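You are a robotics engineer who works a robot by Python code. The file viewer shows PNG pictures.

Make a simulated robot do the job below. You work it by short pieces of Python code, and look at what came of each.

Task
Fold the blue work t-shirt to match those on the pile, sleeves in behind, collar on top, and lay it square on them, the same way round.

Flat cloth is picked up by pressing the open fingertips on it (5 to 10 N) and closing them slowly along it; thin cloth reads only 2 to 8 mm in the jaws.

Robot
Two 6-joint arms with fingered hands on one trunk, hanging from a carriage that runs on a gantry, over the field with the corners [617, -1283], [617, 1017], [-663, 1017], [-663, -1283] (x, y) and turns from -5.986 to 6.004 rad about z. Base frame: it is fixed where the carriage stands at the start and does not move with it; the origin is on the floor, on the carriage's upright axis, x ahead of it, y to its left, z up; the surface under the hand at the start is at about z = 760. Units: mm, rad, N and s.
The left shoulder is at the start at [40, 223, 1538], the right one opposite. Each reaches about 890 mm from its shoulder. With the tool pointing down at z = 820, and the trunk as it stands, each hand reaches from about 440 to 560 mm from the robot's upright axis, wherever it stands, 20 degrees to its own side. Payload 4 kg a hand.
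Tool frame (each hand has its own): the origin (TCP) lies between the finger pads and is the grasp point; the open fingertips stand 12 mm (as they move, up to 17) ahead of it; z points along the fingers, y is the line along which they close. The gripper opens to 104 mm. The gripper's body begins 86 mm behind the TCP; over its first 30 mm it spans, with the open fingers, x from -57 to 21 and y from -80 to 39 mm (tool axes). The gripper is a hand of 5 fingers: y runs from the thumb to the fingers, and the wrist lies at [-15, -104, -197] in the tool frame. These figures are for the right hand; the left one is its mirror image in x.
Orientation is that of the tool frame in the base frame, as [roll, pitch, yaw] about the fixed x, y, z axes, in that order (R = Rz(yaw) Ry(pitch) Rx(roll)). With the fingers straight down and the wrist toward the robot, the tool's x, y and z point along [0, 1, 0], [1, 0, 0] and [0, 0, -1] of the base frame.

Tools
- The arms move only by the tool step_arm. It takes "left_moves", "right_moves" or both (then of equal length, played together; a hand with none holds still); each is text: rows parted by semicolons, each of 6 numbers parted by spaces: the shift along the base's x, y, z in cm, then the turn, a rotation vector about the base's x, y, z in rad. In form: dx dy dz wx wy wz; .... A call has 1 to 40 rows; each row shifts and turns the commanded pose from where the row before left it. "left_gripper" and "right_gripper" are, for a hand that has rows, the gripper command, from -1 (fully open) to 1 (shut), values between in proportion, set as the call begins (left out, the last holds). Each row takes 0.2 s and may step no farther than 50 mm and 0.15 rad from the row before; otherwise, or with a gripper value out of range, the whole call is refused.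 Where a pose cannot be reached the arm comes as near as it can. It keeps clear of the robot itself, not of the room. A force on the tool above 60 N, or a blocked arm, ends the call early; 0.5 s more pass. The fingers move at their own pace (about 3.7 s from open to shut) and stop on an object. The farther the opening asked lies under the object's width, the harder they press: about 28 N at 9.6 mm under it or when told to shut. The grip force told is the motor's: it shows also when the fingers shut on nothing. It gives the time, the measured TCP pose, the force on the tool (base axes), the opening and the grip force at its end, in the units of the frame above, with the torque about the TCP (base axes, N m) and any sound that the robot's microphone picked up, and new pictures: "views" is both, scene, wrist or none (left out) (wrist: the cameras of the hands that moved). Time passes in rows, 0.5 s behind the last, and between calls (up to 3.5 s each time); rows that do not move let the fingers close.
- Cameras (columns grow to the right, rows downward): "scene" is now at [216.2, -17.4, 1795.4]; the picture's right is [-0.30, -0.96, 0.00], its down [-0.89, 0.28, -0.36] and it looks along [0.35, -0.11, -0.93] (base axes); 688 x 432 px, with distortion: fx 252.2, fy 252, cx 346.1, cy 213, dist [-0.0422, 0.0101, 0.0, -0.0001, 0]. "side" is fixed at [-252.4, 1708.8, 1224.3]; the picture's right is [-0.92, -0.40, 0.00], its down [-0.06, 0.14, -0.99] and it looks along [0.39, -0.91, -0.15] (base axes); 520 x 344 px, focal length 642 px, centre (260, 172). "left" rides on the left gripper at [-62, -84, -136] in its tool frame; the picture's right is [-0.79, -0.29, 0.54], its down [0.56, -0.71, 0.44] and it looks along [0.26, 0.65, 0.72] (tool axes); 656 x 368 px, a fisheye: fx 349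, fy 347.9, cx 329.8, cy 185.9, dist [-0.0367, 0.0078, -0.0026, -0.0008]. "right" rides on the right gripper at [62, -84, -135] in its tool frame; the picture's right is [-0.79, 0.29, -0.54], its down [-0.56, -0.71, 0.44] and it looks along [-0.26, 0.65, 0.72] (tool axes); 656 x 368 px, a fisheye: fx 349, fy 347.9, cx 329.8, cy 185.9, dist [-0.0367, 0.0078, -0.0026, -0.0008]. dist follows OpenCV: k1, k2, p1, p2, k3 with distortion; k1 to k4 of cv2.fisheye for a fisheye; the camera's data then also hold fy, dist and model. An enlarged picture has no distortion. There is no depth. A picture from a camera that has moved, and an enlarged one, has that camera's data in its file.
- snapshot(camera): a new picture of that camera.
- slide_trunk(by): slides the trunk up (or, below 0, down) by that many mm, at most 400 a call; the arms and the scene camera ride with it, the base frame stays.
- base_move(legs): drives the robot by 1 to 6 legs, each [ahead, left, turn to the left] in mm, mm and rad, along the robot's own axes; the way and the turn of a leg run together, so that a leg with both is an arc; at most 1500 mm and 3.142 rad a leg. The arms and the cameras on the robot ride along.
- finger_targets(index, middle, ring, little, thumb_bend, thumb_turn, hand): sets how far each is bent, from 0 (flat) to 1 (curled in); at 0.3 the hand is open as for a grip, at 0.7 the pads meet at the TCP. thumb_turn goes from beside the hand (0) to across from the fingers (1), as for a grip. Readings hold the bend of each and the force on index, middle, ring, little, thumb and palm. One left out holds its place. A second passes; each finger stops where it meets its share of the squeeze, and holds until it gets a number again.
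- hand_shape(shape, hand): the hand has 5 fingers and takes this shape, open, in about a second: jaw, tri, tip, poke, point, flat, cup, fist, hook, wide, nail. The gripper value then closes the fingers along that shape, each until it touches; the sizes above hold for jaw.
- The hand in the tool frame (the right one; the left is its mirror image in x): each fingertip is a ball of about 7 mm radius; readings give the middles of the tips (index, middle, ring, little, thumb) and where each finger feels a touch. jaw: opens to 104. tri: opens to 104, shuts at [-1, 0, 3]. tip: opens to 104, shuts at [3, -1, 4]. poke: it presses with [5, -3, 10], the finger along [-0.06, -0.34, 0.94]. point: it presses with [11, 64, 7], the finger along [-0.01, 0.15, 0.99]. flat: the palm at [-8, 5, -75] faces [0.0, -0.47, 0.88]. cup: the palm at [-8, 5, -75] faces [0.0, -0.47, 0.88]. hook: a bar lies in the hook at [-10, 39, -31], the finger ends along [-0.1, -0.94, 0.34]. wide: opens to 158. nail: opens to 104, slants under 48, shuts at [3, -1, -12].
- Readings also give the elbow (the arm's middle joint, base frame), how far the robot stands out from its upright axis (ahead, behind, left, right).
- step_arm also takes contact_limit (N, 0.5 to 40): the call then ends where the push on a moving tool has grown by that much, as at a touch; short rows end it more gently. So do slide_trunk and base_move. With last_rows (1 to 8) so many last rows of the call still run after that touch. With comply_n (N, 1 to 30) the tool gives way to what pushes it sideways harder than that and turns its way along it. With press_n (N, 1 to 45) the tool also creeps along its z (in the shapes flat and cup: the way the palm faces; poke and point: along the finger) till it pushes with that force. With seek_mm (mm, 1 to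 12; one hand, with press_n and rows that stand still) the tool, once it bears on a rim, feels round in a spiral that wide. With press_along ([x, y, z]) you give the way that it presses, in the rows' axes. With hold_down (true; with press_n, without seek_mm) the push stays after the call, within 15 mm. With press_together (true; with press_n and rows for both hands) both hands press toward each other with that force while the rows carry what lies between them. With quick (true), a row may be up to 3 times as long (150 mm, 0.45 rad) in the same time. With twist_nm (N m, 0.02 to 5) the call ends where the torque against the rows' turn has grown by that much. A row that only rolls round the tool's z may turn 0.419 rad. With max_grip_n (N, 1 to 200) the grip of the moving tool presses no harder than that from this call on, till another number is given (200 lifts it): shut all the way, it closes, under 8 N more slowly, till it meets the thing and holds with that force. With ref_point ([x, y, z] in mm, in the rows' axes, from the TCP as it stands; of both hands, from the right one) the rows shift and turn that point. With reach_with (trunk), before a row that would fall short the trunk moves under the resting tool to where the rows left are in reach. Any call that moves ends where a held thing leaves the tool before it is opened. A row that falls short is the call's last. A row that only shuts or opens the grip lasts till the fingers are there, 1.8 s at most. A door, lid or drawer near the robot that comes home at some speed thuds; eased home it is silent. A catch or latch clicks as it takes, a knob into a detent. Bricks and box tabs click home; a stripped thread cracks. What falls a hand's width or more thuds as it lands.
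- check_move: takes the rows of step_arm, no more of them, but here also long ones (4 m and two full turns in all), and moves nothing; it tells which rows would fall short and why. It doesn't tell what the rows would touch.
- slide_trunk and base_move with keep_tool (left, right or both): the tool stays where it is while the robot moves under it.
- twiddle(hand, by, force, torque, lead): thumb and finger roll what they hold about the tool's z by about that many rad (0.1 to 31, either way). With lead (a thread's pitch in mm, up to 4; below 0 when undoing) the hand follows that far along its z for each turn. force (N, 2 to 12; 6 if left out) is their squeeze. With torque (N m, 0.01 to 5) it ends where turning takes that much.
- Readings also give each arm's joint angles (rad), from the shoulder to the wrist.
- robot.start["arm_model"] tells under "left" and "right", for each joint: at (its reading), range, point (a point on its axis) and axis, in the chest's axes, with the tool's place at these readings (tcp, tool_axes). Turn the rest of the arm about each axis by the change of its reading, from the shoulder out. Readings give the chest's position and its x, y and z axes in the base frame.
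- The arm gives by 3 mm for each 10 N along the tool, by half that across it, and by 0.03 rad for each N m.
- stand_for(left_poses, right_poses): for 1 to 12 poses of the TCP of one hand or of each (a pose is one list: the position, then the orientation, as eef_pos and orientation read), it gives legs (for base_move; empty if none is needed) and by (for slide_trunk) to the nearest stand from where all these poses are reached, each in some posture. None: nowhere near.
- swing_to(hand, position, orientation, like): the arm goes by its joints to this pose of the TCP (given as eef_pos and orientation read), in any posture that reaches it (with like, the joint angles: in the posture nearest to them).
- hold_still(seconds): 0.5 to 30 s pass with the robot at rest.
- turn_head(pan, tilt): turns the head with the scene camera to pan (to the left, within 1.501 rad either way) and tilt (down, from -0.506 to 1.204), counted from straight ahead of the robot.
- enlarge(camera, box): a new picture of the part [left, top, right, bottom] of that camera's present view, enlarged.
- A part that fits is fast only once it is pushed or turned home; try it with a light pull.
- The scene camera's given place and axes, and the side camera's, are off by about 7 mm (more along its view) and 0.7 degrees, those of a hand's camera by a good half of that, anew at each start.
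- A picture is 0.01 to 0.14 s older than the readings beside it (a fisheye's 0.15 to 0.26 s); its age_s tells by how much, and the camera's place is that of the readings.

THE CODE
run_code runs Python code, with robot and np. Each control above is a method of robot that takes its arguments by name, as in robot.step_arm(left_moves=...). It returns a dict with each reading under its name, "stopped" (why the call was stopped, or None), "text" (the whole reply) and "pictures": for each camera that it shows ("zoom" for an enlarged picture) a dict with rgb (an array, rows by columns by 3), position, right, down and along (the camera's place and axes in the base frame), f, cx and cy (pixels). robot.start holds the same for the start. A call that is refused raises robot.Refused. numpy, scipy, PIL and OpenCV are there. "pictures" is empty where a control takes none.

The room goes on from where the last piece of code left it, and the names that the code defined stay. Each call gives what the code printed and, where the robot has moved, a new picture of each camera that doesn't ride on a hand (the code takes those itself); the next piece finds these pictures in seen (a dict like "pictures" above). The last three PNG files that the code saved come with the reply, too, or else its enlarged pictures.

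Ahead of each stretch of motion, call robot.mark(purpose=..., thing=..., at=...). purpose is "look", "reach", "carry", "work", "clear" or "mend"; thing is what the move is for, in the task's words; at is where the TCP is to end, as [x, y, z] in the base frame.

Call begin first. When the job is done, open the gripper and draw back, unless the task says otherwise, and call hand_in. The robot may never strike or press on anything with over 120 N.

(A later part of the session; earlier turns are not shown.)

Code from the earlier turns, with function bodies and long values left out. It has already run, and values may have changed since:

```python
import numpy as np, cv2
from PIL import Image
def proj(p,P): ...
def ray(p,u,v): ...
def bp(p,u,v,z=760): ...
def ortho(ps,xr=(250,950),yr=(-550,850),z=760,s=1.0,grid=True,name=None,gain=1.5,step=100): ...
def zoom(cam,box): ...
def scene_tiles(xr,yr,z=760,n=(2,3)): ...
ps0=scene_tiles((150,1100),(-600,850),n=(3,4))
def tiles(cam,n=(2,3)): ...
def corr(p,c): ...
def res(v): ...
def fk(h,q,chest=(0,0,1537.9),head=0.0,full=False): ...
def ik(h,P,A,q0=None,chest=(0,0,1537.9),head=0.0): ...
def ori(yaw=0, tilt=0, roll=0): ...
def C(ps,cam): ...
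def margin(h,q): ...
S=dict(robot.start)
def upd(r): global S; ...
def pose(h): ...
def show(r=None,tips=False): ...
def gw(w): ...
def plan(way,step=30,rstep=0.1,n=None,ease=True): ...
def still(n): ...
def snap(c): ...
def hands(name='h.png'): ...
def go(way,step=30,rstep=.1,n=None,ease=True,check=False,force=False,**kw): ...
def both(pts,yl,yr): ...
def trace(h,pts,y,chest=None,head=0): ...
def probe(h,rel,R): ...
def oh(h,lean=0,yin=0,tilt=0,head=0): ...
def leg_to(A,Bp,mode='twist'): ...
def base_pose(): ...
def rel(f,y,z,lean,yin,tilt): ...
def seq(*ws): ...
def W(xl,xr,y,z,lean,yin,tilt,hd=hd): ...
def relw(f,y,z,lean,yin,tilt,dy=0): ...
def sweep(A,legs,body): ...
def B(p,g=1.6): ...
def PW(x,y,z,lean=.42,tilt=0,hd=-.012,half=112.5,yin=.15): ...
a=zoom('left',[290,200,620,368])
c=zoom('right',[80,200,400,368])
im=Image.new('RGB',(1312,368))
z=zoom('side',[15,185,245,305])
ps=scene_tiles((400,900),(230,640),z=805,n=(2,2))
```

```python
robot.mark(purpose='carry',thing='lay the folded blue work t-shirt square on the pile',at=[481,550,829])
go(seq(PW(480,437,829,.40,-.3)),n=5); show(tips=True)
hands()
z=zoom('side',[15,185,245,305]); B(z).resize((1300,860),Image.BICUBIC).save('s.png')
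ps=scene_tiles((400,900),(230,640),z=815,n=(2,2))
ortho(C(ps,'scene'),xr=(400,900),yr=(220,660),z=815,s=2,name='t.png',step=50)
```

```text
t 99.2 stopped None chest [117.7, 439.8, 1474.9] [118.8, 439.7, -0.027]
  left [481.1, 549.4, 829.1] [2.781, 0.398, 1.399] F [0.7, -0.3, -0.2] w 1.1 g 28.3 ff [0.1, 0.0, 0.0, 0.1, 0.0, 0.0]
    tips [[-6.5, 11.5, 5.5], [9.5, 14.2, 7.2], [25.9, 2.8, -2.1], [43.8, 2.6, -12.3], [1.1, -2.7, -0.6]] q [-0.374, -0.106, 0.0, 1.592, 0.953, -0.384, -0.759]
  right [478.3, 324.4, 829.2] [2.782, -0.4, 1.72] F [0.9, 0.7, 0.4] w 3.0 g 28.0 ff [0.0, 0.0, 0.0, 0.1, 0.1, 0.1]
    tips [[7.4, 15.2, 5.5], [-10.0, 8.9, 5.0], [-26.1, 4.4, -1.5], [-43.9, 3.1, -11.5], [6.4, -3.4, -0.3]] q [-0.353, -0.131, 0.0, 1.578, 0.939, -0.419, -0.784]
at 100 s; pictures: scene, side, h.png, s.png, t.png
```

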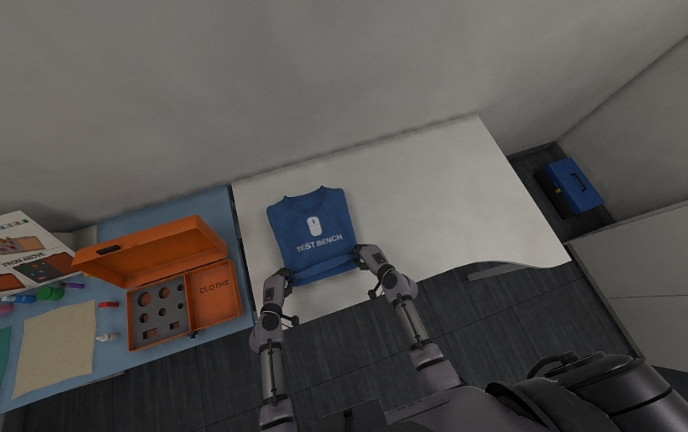

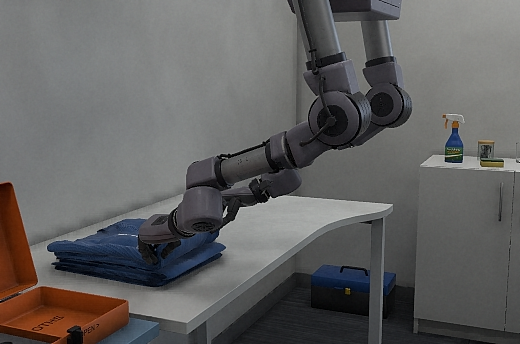

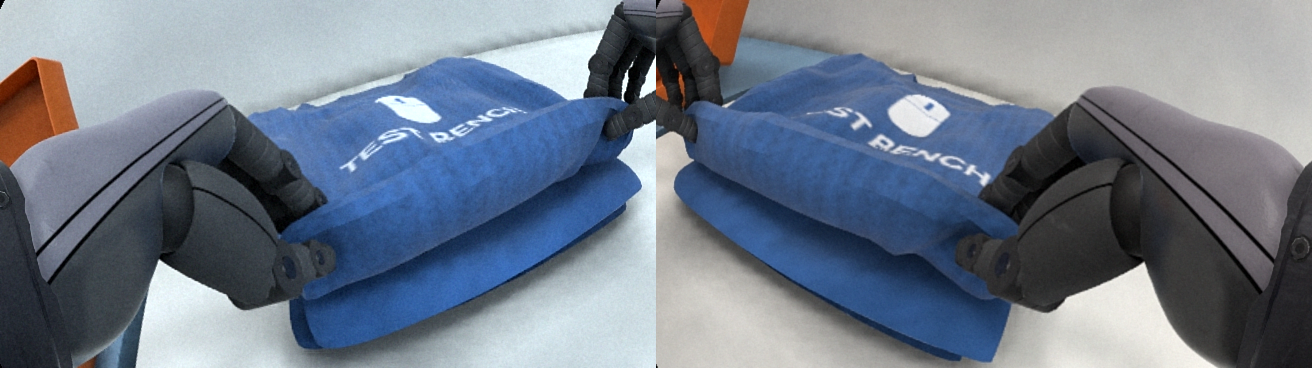

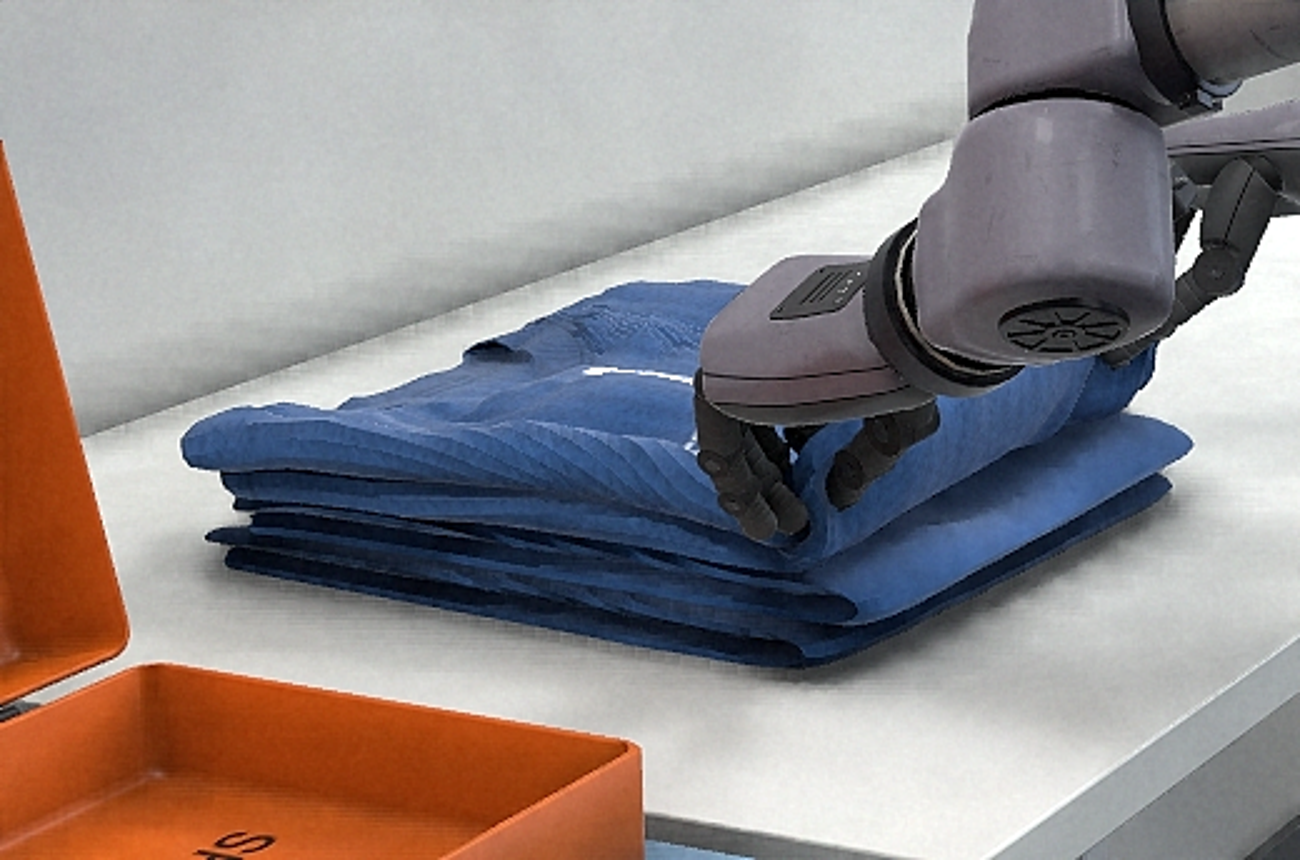

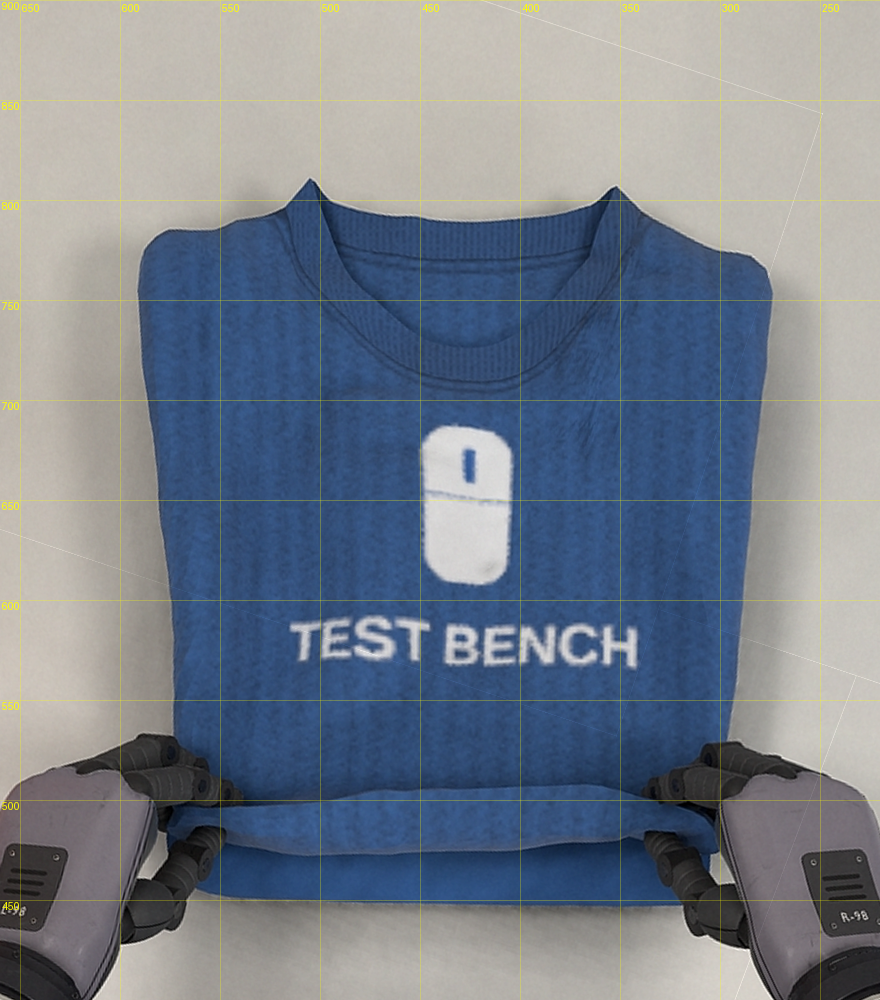

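```python
robot.mark(purpose='clear',thing='let go of the blue work t-shirt on the pile',at=[455,585,905])
rows=[(0,0,0),(-.1,0,0),(-.2,0,.05),(-.2,0,.1),(-.2,0,.2),(-.2,.05,.3),(-.2,.1,.5),(-.2,.2,.8),(-.3,.4,1.2),(-.3,.7,1.6),(-.3,1.0,1.8),(-.2,1.0,1.2)]
lm='; '.join(f'{a} {b} {c} 0 0 0' for a,b,c in rows); rm='; '.join(f'{a} {-b} {c} 0 0 0' for a,b,c in rows)
t=robot.check_move(left_moves=lm,right_moves=rm)['text']; assert t.startswith('every'),t
upd(robot.step_arm(left_moves=lm,right_moves=rm,left_gripper=gw(72),right_gripper=gw(72))); show(tips=True)
hands()
z=zoom('side',[25,195,245,305]); B(z,1.9).resize((1300,860),Image.BICUBIC).save('s.png')
ps=scene_tiles((400,900),(230,640),z=815,n=(2,2))
ortho(C(ps,'scene'),xr=(400,900),yr=(220,660),z=815,s=2,name='t.png',step=50)
```

```text
t 103.8 stopped None chest [117.7, 439.7, 1474.9] [118.8, 439.7, -0.027]
  left [456.9, 583.5, 907.2] [2.782, 0.4, 1.401] F [0.0, 0.4, -0.5] w 73.3 g 0.1 ff [0.1, 0.1, 0.1, 0.1, 0.0, 0.0]
    tips [[-9.9, 43.1, 4.0], [9.9, 42.9, 3.9], [30.0, 44.0, -0.3], [52.3, 42.7, -12.7], [-0.2, -43.9, 2.4]] q [-0.541, -0.073, 0.0, 1.936, 0.721, -0.51, -0.464]
  right [453.6, 290.1, 907.3] [2.784, -0.4, 1.719] F [0.5, 0.2, 0.6] w 71.8 g 0.0 ff [0.1, 0.0, 0.0, 0.1, 0.0, 0.0]
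    tips [[8.6, 43.3, 4.3], [-11.0, 43.1, 3.9], [-29.9, 43.5, 0.6], [-51.9, 42.2, -12.7], [0.0, -43.3, 2.7]] q [-0.515, -0.099, 0.0, 1.927, 0.726, -0.557, -0.504]
at 104 s; pictures: scene, side, h.png, s.png, t.png
```

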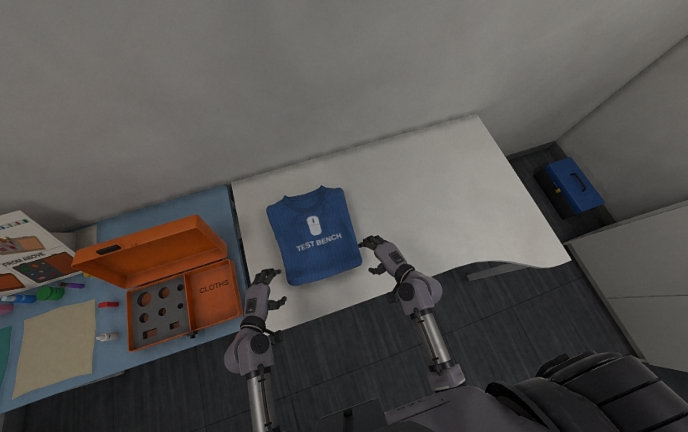

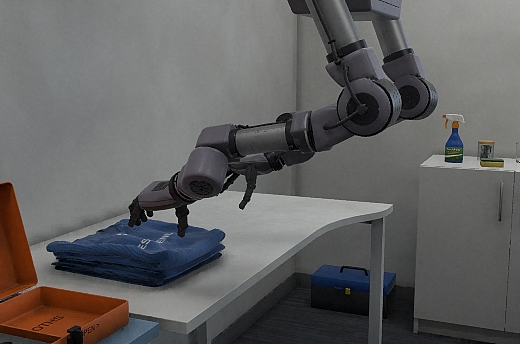

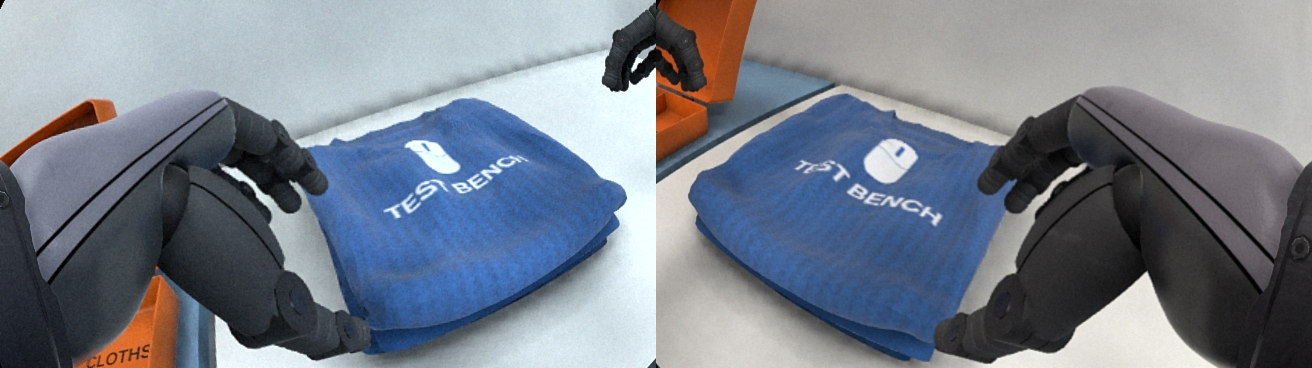

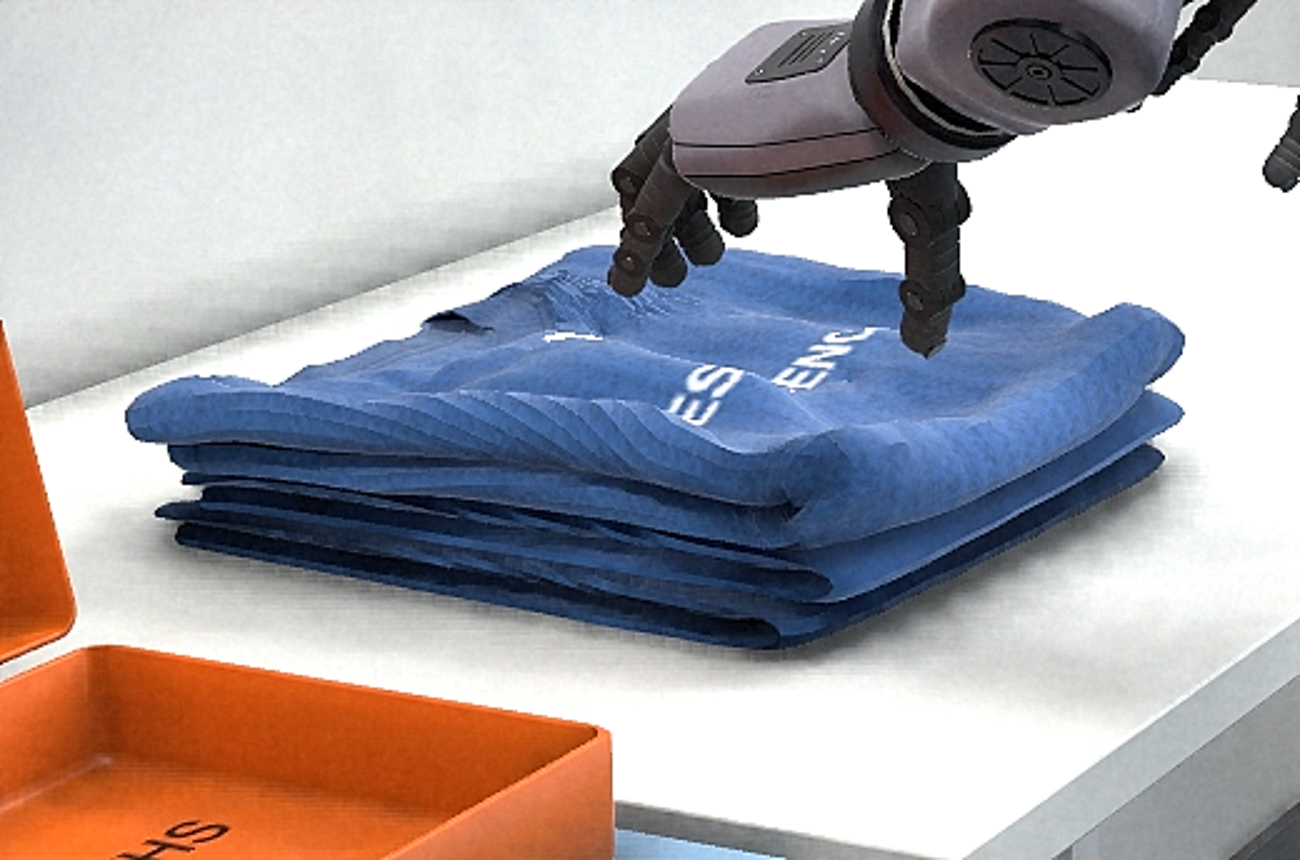

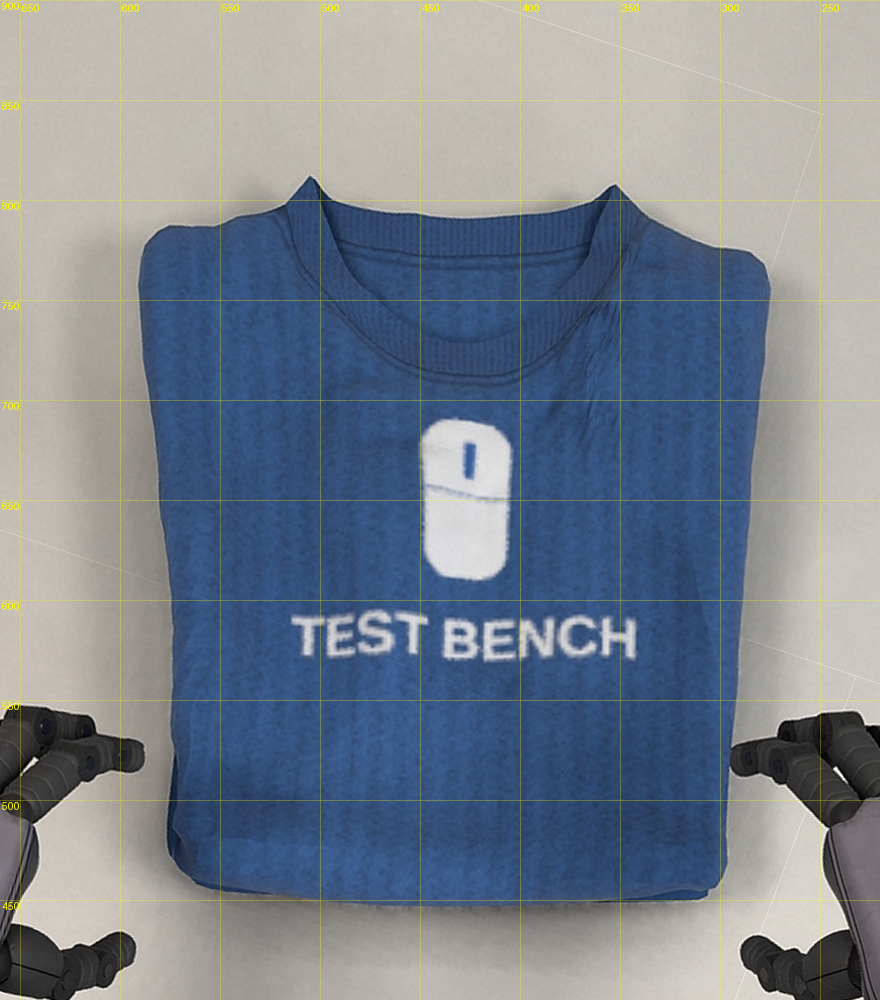

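```python
tl=tiles('left'); tr=tiles('right')
ims=[]
for pp,c in((tl,'left'),(tr,'right')):
    ims.append(ortho(C(pp,c),xr=(420,860),yr=(240,630),z=820,s=1.6,step=50,gain=1.7))
im=Image.new('RGB',(ims[0].width*2,ims[0].height)); im.paste(ims[0],(0,0)); im.paste(ims[1],(ims[0].width,0)); im.save('h.png')
sd=zoom('side',[35,205,235,300]); B(sd,1.9).resize((1300,860),Image.BICUBIC).save('s.png'); print({k:v for k,v in sd.items() if k!='rgb'},sd['rgb'].shape)
# outline from the scene camera
o=np.array(ortho(C(ps,'scene'),xr=(420,860),yr=(240,630),z=820,s=2,grid=False,gain=1)).astype(int)
m=((o[...,2]-o[...,0])>18).astype(np.uint8)
cs,_=cv2.findContours(m,cv2.RETR_EXTERNAL,cv2.CHAIN_APPROX_NONE); c=max(cs,key=cv2.contourArea)
print('area',cv2.contourArea(c)/4,'rect',cv2.minAreaRect(c))
mm=np.zeros_like(m); cv2.drawContours(mm,[c],-1,1,-1)
for x in range(470,790,40):
    r=np.nonzero(mm[int((860-x)*2)])[0]; print(x,630-r.min()/2,630-r.max()/2,(r.max()-r.min())/2)
o0=np.array(ortho(C(ps0,'scene'),xr=(420,860),yr=(240,630),z=792,s=2,grid=False,gain=1)).astype(int)
m0=((o0[...,2]-o0[...,0])>18).astype(np.uint8)
cs0,_=cv2.findContours(m0,cv2.RETR_EXTERNAL,cv2.CHAIN_APPROX_NONE); c0=max(cs0,key=cv2.contourArea); print('pile',cv2.contourArea(c0)/4,cv2.minAreaRect(c0))
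v=np.clip(o*1.6,0,255).astype(np.uint8).copy(); cv2.drawContours(v,[c0],-1,(255,80,0),1); Image.fromarray(v).save('t.png')
```

```text
{'position': array([-252.4, 1708.8, 1224.3]), 'right': array([-0.917, -0.398,  0.   ]), 'down': array([-0.061,  0.14 , -0.988]), 'along': array([ 0.394, -0.906, -0.153]), 'f': 1669.0, 'cx': 585.0, 'cy': -37.3, 'age_s': 0.084} (344, 520, 3)
area 98283.125 rect ((387.71551513671875, 467.1149597167969), (627.15087890625, 720.786865234375), 1.5174140930175781)
470 572.0 297.5 274.5
510 573.0 296.5 276.5
550 573.0 293.0 280.0
590 572.5 290.5 282.0
630 576.5 287.5 289.0
670 580.0 285.0 295.0
710 586.0 280.0 306.0
750 589.0 276.5 312.5
pile 88054.5 ((393.54095458984375, 468.9490661621094), (563.4276123046875, 692.1063842773438), 0.40491047501564026)
at 104 s; pictures: h.png, s.png, t.png
```

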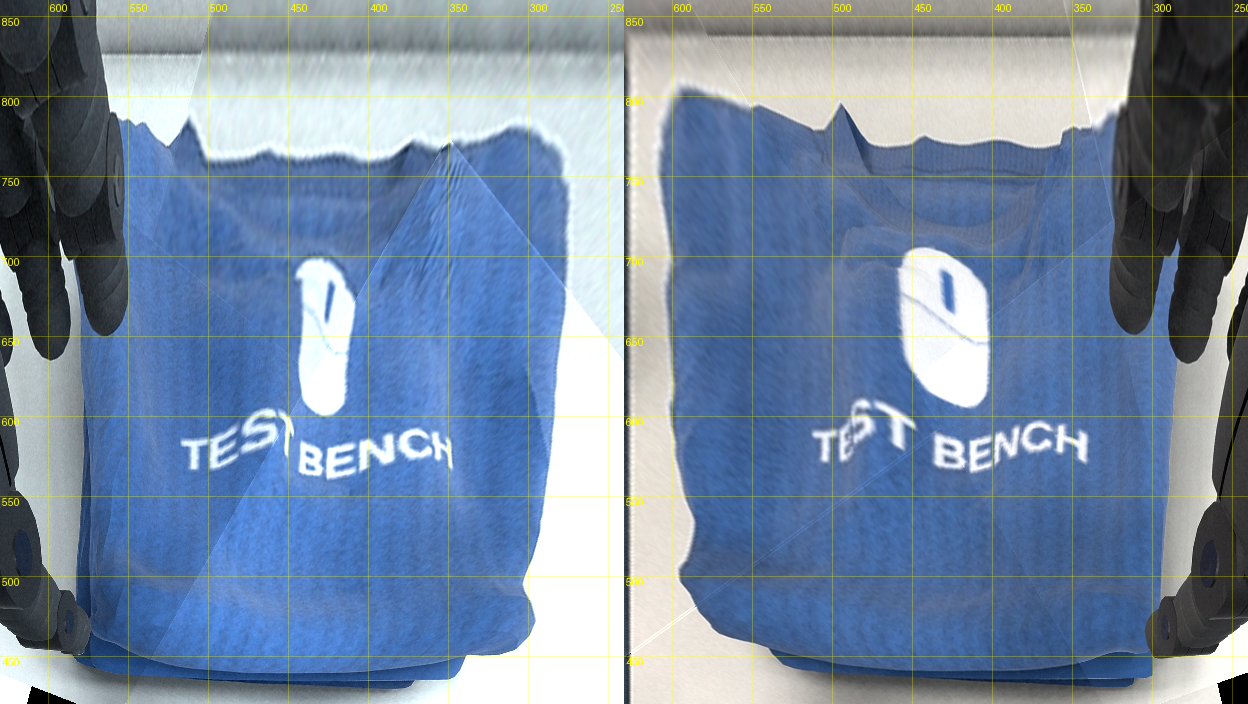

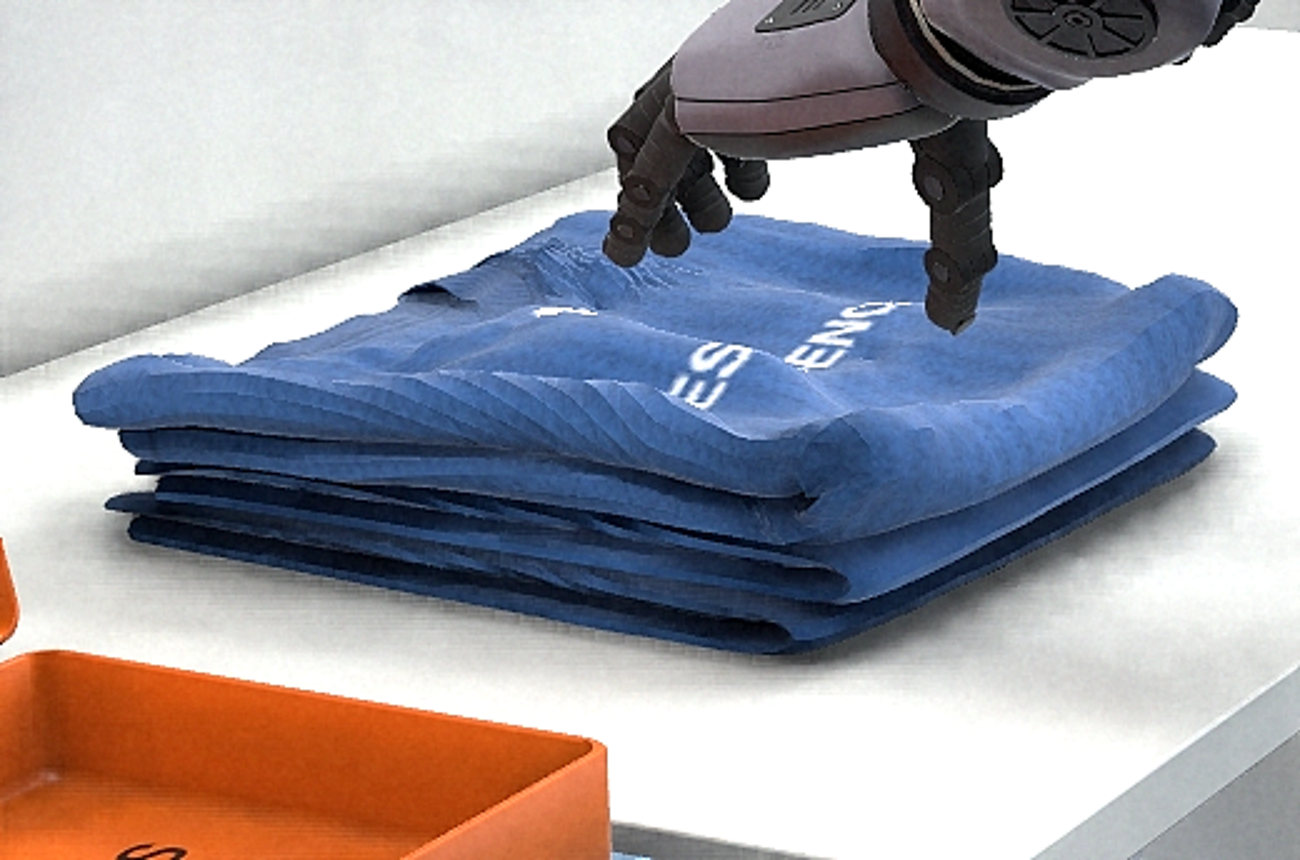

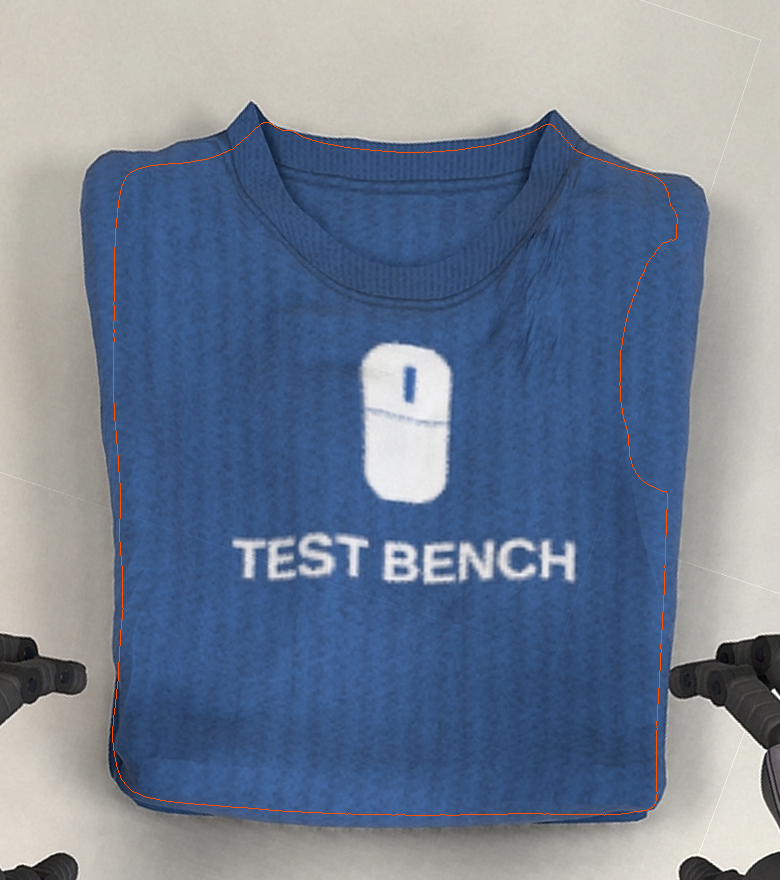

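```python
def tri(obs):
    A=np.zeros((3,3));b=np.zeros(3)
    for p,u,v in obs:
        d=ray(p,u,v); M=np.eye(3)-np.outer(d,d); A+=M; b+=M@p['position']
    return np.linalg.solve(A,b)
print('lid corner',tri([(C(snap('scene'),'scene'),197,215),(snap('side'),10,183)]).round())
def T(x,half,z,lean,tilt,yin=-.06): return PW(x,432.5,z,lean,tilt,hd=-.01,half=half,yin=yin)
a=[T(600,170,890,.32,-.1,.05),T(706,180,850,.25,.04),T(714,178,820,.25,.05)]; p=[T(714,146,819,.25,.05)]
go(seq(*a,*p),check=True)
robot.mark(purpose='reach',thing='shoulders of the folded blue work t-shirt',at=[715,610,820])
go(seq(*a),step=30); show(); print(S['stands out'])
robot.mark(purpose='work',thing='tuck the shoulders of the blue work t-shirt square with the pile',at=[715,578,819])
go(seq(*p),n=7); show()
hands()
sd=zoom('side',[25,190,235,300]); B(sd,1.9).resize((1300,860),Image.BICUBIC).save('s.png')
def topview(name='t.png',z=820):
    ps=scene_tiles((420,860),(240,630),z=z,n=(2,2))
    v=np.array(ortho(C(ps,'scene'),xr=(420,860),yr=(240,630),z=z,s=2,grid=False,gain=1.6)).copy()
    o=np.array(ortho(C(ps,'scene'),xr=(420,860),yr=(240,630),z=z,s=2,grid=False,gain=1)).astype(int)
    m=((o[...,2]-o[...,0])>18).astype(np.uint8)
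    cs,_=cv2.findContours(m,cv2.RETR_EXTERNAL,cv2.CHAIN_APPROX_NONE); c=max(cs,key=cv2.contourArea)
    (cx,cy),(w,h),an=cv2.minAreaRect(c); print('rect centre',860-cy/2,630-cx/2,'size',w/2,h/2,'angle',an)
    mm=np.zeros_like(m); cv2.drawContours(mm,[c],-1,1,-1)
    print([(x,630-np.nonzero(mm[(860-x)*2])[0].min()/2,630-np.nonzero(mm[(860-x)*2])[0].max()/2) for x in range(480,780,40)])
    cv2.drawContours(v,[c0],-1,(255,80,0),1); Image.fromarray(v).save(name)
topview()
```

```text
lid corner [ 718.  751. 1012.]
every row is in reach
left fingertips at the last pose, as now bent (base frame): [[759.0, 570.0, 814.0], [758.0, 589.0, 810.0], [758.0, 609.0, 809.0], [756.0, 634.0, 816.0], [671.0, 576.0, 818.0]]
right fingertips at the last pose, as now bent (base frame): [[756.0, 294.0, 814.0], [755.0, 276.0, 810.0], [754.0, 255.0, 809.0], [753.0, 231.0, 816.0], [669.0, 290.0, 818.0]]
t 106.6 stopped None chest [117.3, 439.8, 1474.9] [118.7, 439.7, -0.027]
  left [715.2, 611.1, 819.7] [-3.084, 0.251, 1.622] F [-0.1, 0.2, 0.2] w 73.3 g 0.0 ff [0.1, 0.0, 0.1, 0.0, 0.0, 0.1]
  right [712.4, 254.8, 819.0] [-3.086, -0.247, 1.503] F [0.0, 0.2, -0.2] w 71.8 g 0.0 ff [0.1, 0.1, 0.0, 0.0, 0.0, 0.0]
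[670.0, 90.0, 290.0, 280.0]
t 108.5 stopped None chest [117.7, 439.7, 1474.9] [118.8, 439.7, -0.027]
  left [716.9, 578.3, 819.5] [-3.077, 0.247, 1.623] F [0.3, 0.2, 0.1] w 73.3 g 0.0 ff [0.1, 0.0, 0.1, 0.0, 0.0, 0.0]
  right [713.3, 286.4, 819.6] [-3.068, -0.251, 1.498] F [-0.1, -0.4, 0.4] w 71.8 g 0.0 ff [0.0, 0.0, 0.0, 0.1, 0.1, 0.0]
rect centre 627.9333801269531 433.91920471191406 size 362.9757385253906 284.9874267578125 angle 89.64778137207031
[(480, np.float64(575.5), np.float64(298.0)), (520, np.float64(571.5), np.float64(296.0)), (560, np.float64(572.0), np.float64(293.0)), (600, np.float64(572.0), np.float64(292.0)), (640, np.float64(575.0), np.float64(291.5)), (680, np.float64(574.5), np.float64(299.0)), (720, np.float64(575.0), np.float64(304.5)), (760, np.float64(567.0), np.float64(308.5))]
at 108 s; pictures: scene, side, h.png, s.png, t.png
```

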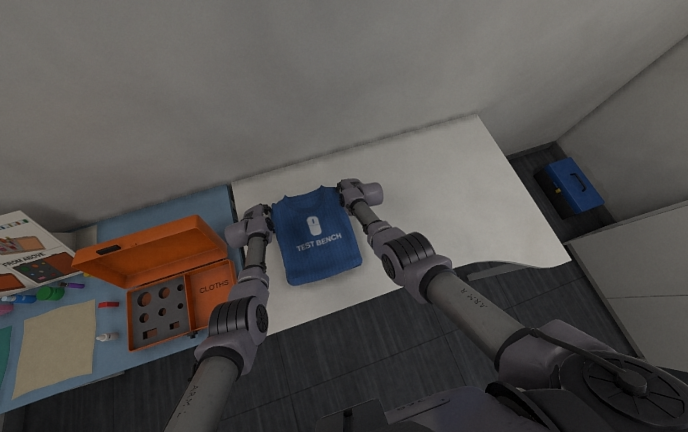

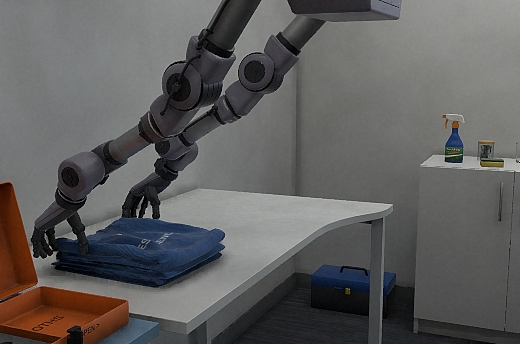

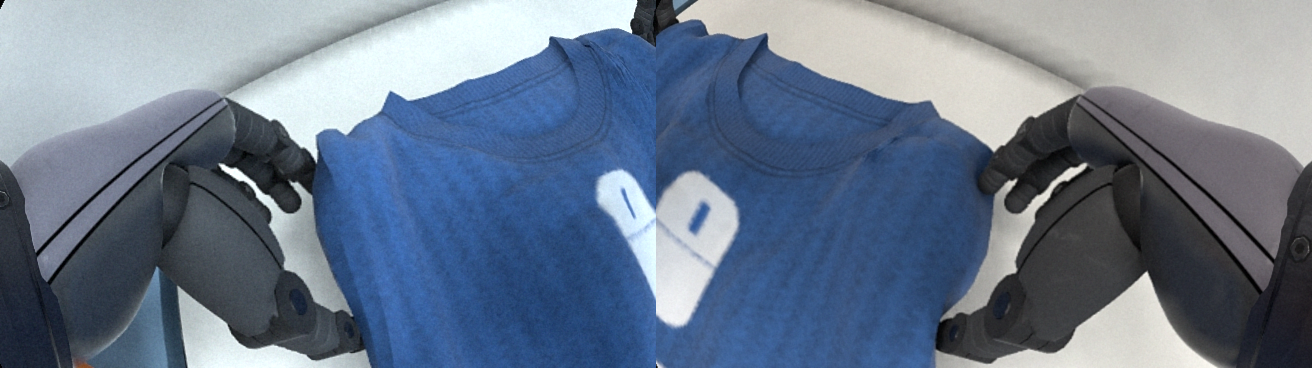

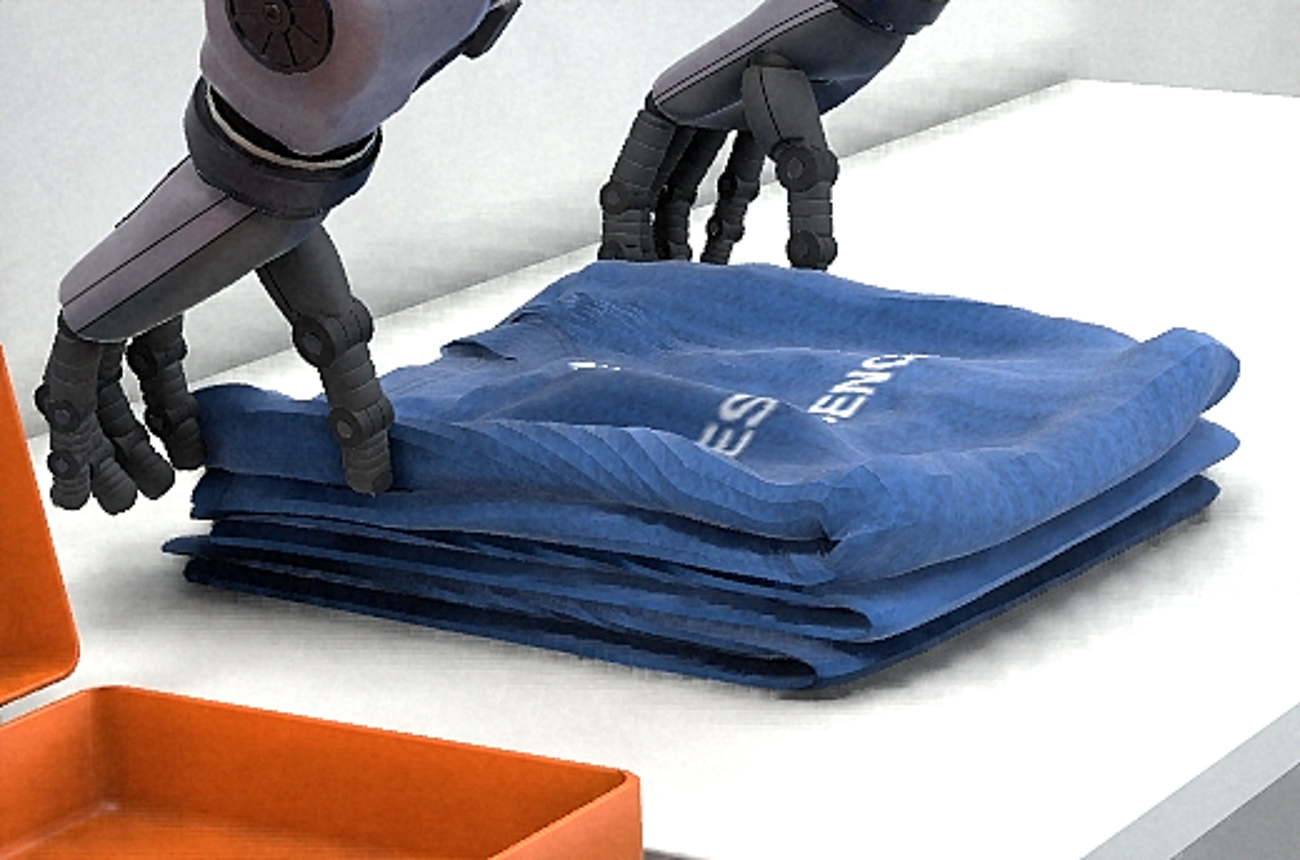

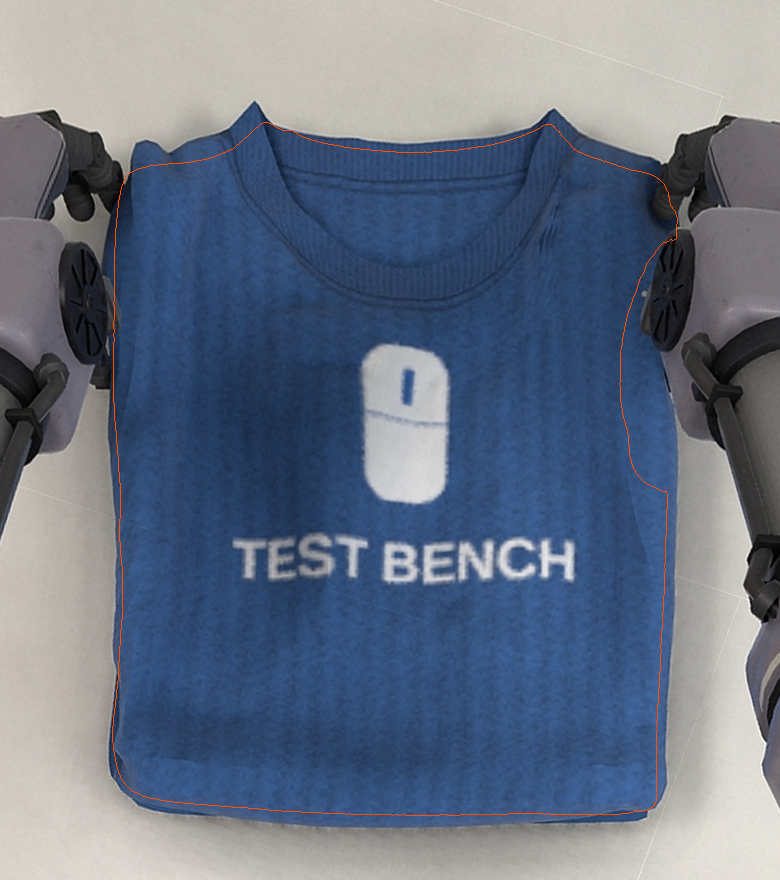

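```python
robot.mark(purpose='clear',thing='hands away from the blue work t-shirt and the pile',at=[500,625,960])
go(seq(T(714,166,822,.25,.05),T(700,168,865,.25,.03),T(600,176,925,.25,0,0),T(490,196,960,.22,0,0)),step=26,left_gripper=-1,right_gripper=-1); show()
hands()
sd=zoom('side',[25,190,235,300]); B(sd,1.9).resize((1300,860),Image.BICUBIC).save('s.png')
topview()
```

```text
t 111.8 stopped None chest [117.6, 439.7, 1474.9] [118.8, 439.7, -0.027]
  left [490.7, 627.6, 959.9] [-3.136, 0.218, 1.561] F [0.1, 0.0, -0.2] w 101.6 g 0.0 ff [0.0, 0.1, 0.0, 0.1, 0.0, 0.0]
  right [487.4, 236.3, 960.0] [3.14, -0.222, 1.557] F [-0.3, -0.2, 0.2] w 97.3 g 0.1 ff [0.0, 0.0, 0.0, 0.1, 0.0, 0.0]
rect centre 626.72998046875 435.7156677246094 size 303.73822021484375 360.8360290527344 angle 1.5224529504776
[(480, np.float64(575.0), np.float64(298.0)), (520, np.float64(571.0), np.float64(296.0)), (560, np.float64(572.0), np.float64(292.5)), (600, np.float64(573.0), np.float64(290.0)), (640, np.float64(578.0), np.float64(287.5)), (680, np.float64(579.0), np.float64(287.5)), (720, np.float64(584.5), np.float64(281.5)), (760, np.float64(581.0), np.float64(284.0))]
at 113 s; pictures: scene, side, h.png, s.png, t.png
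```

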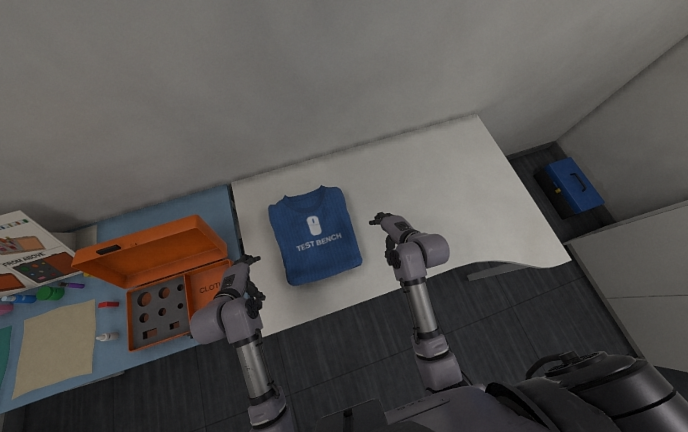

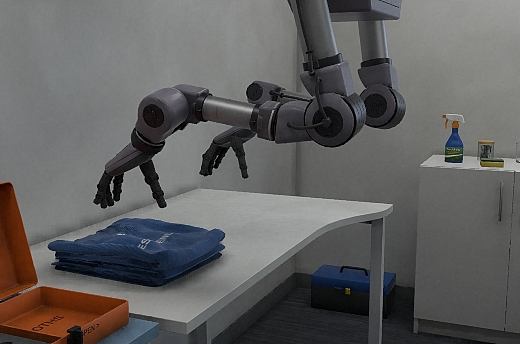

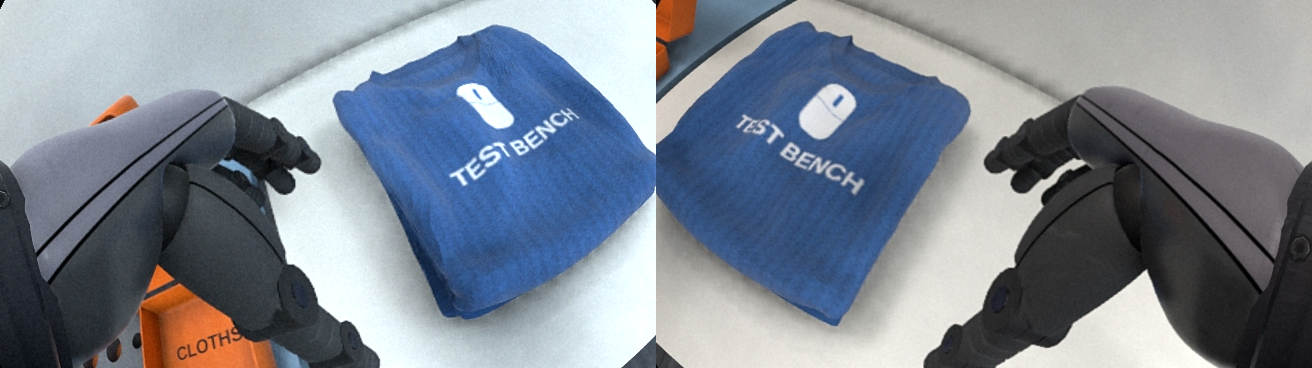

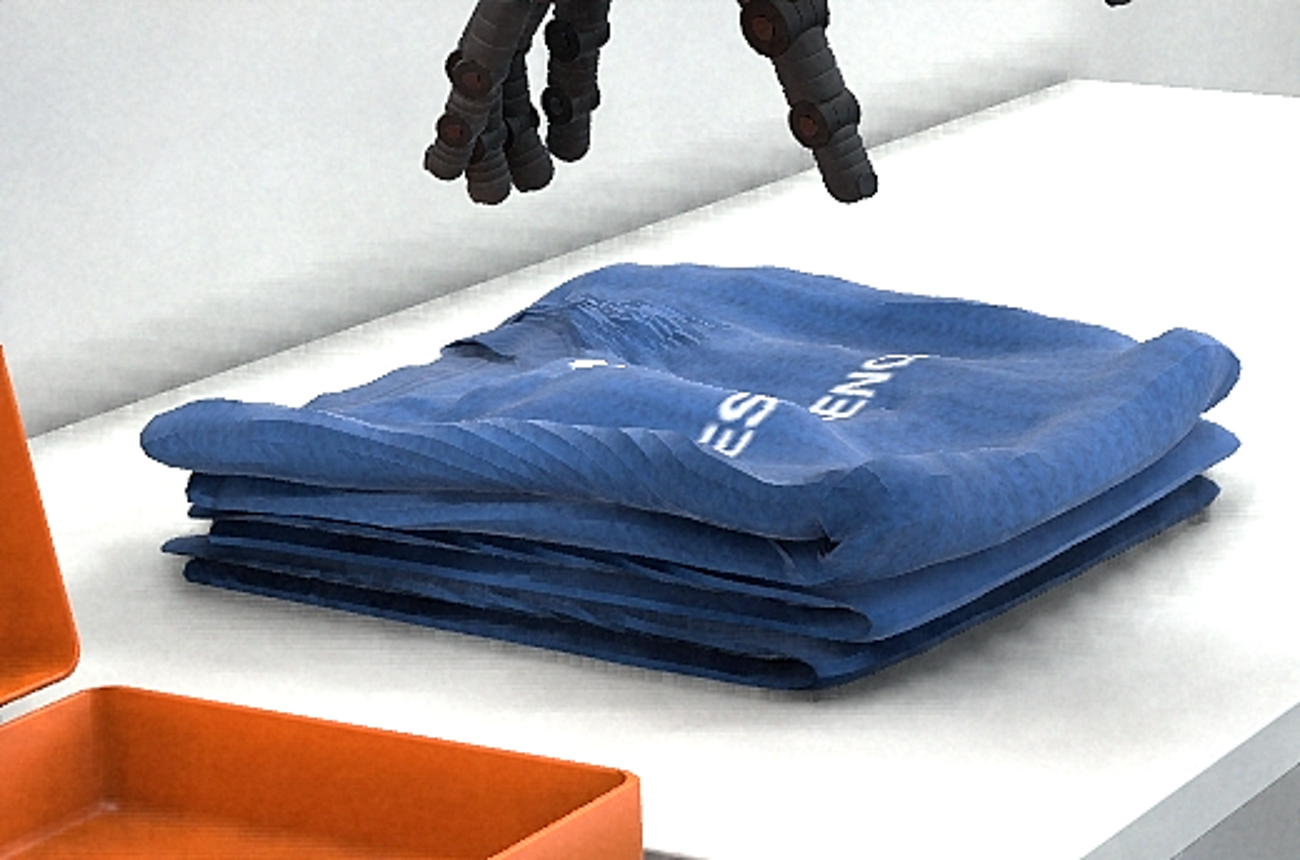

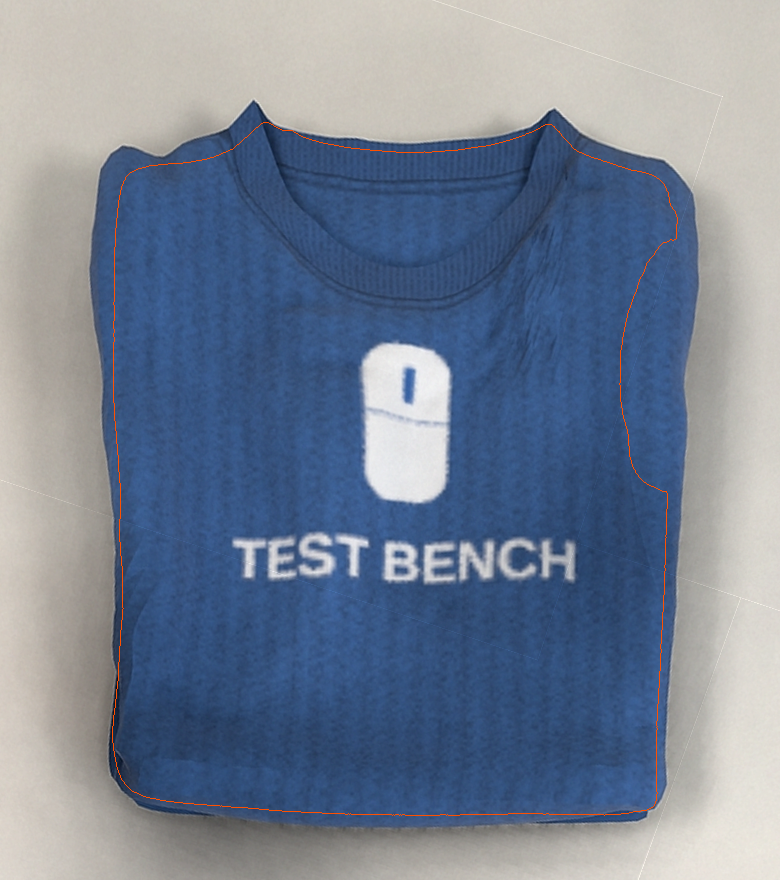

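Request:
hand_in()

```text
Handed in.
```

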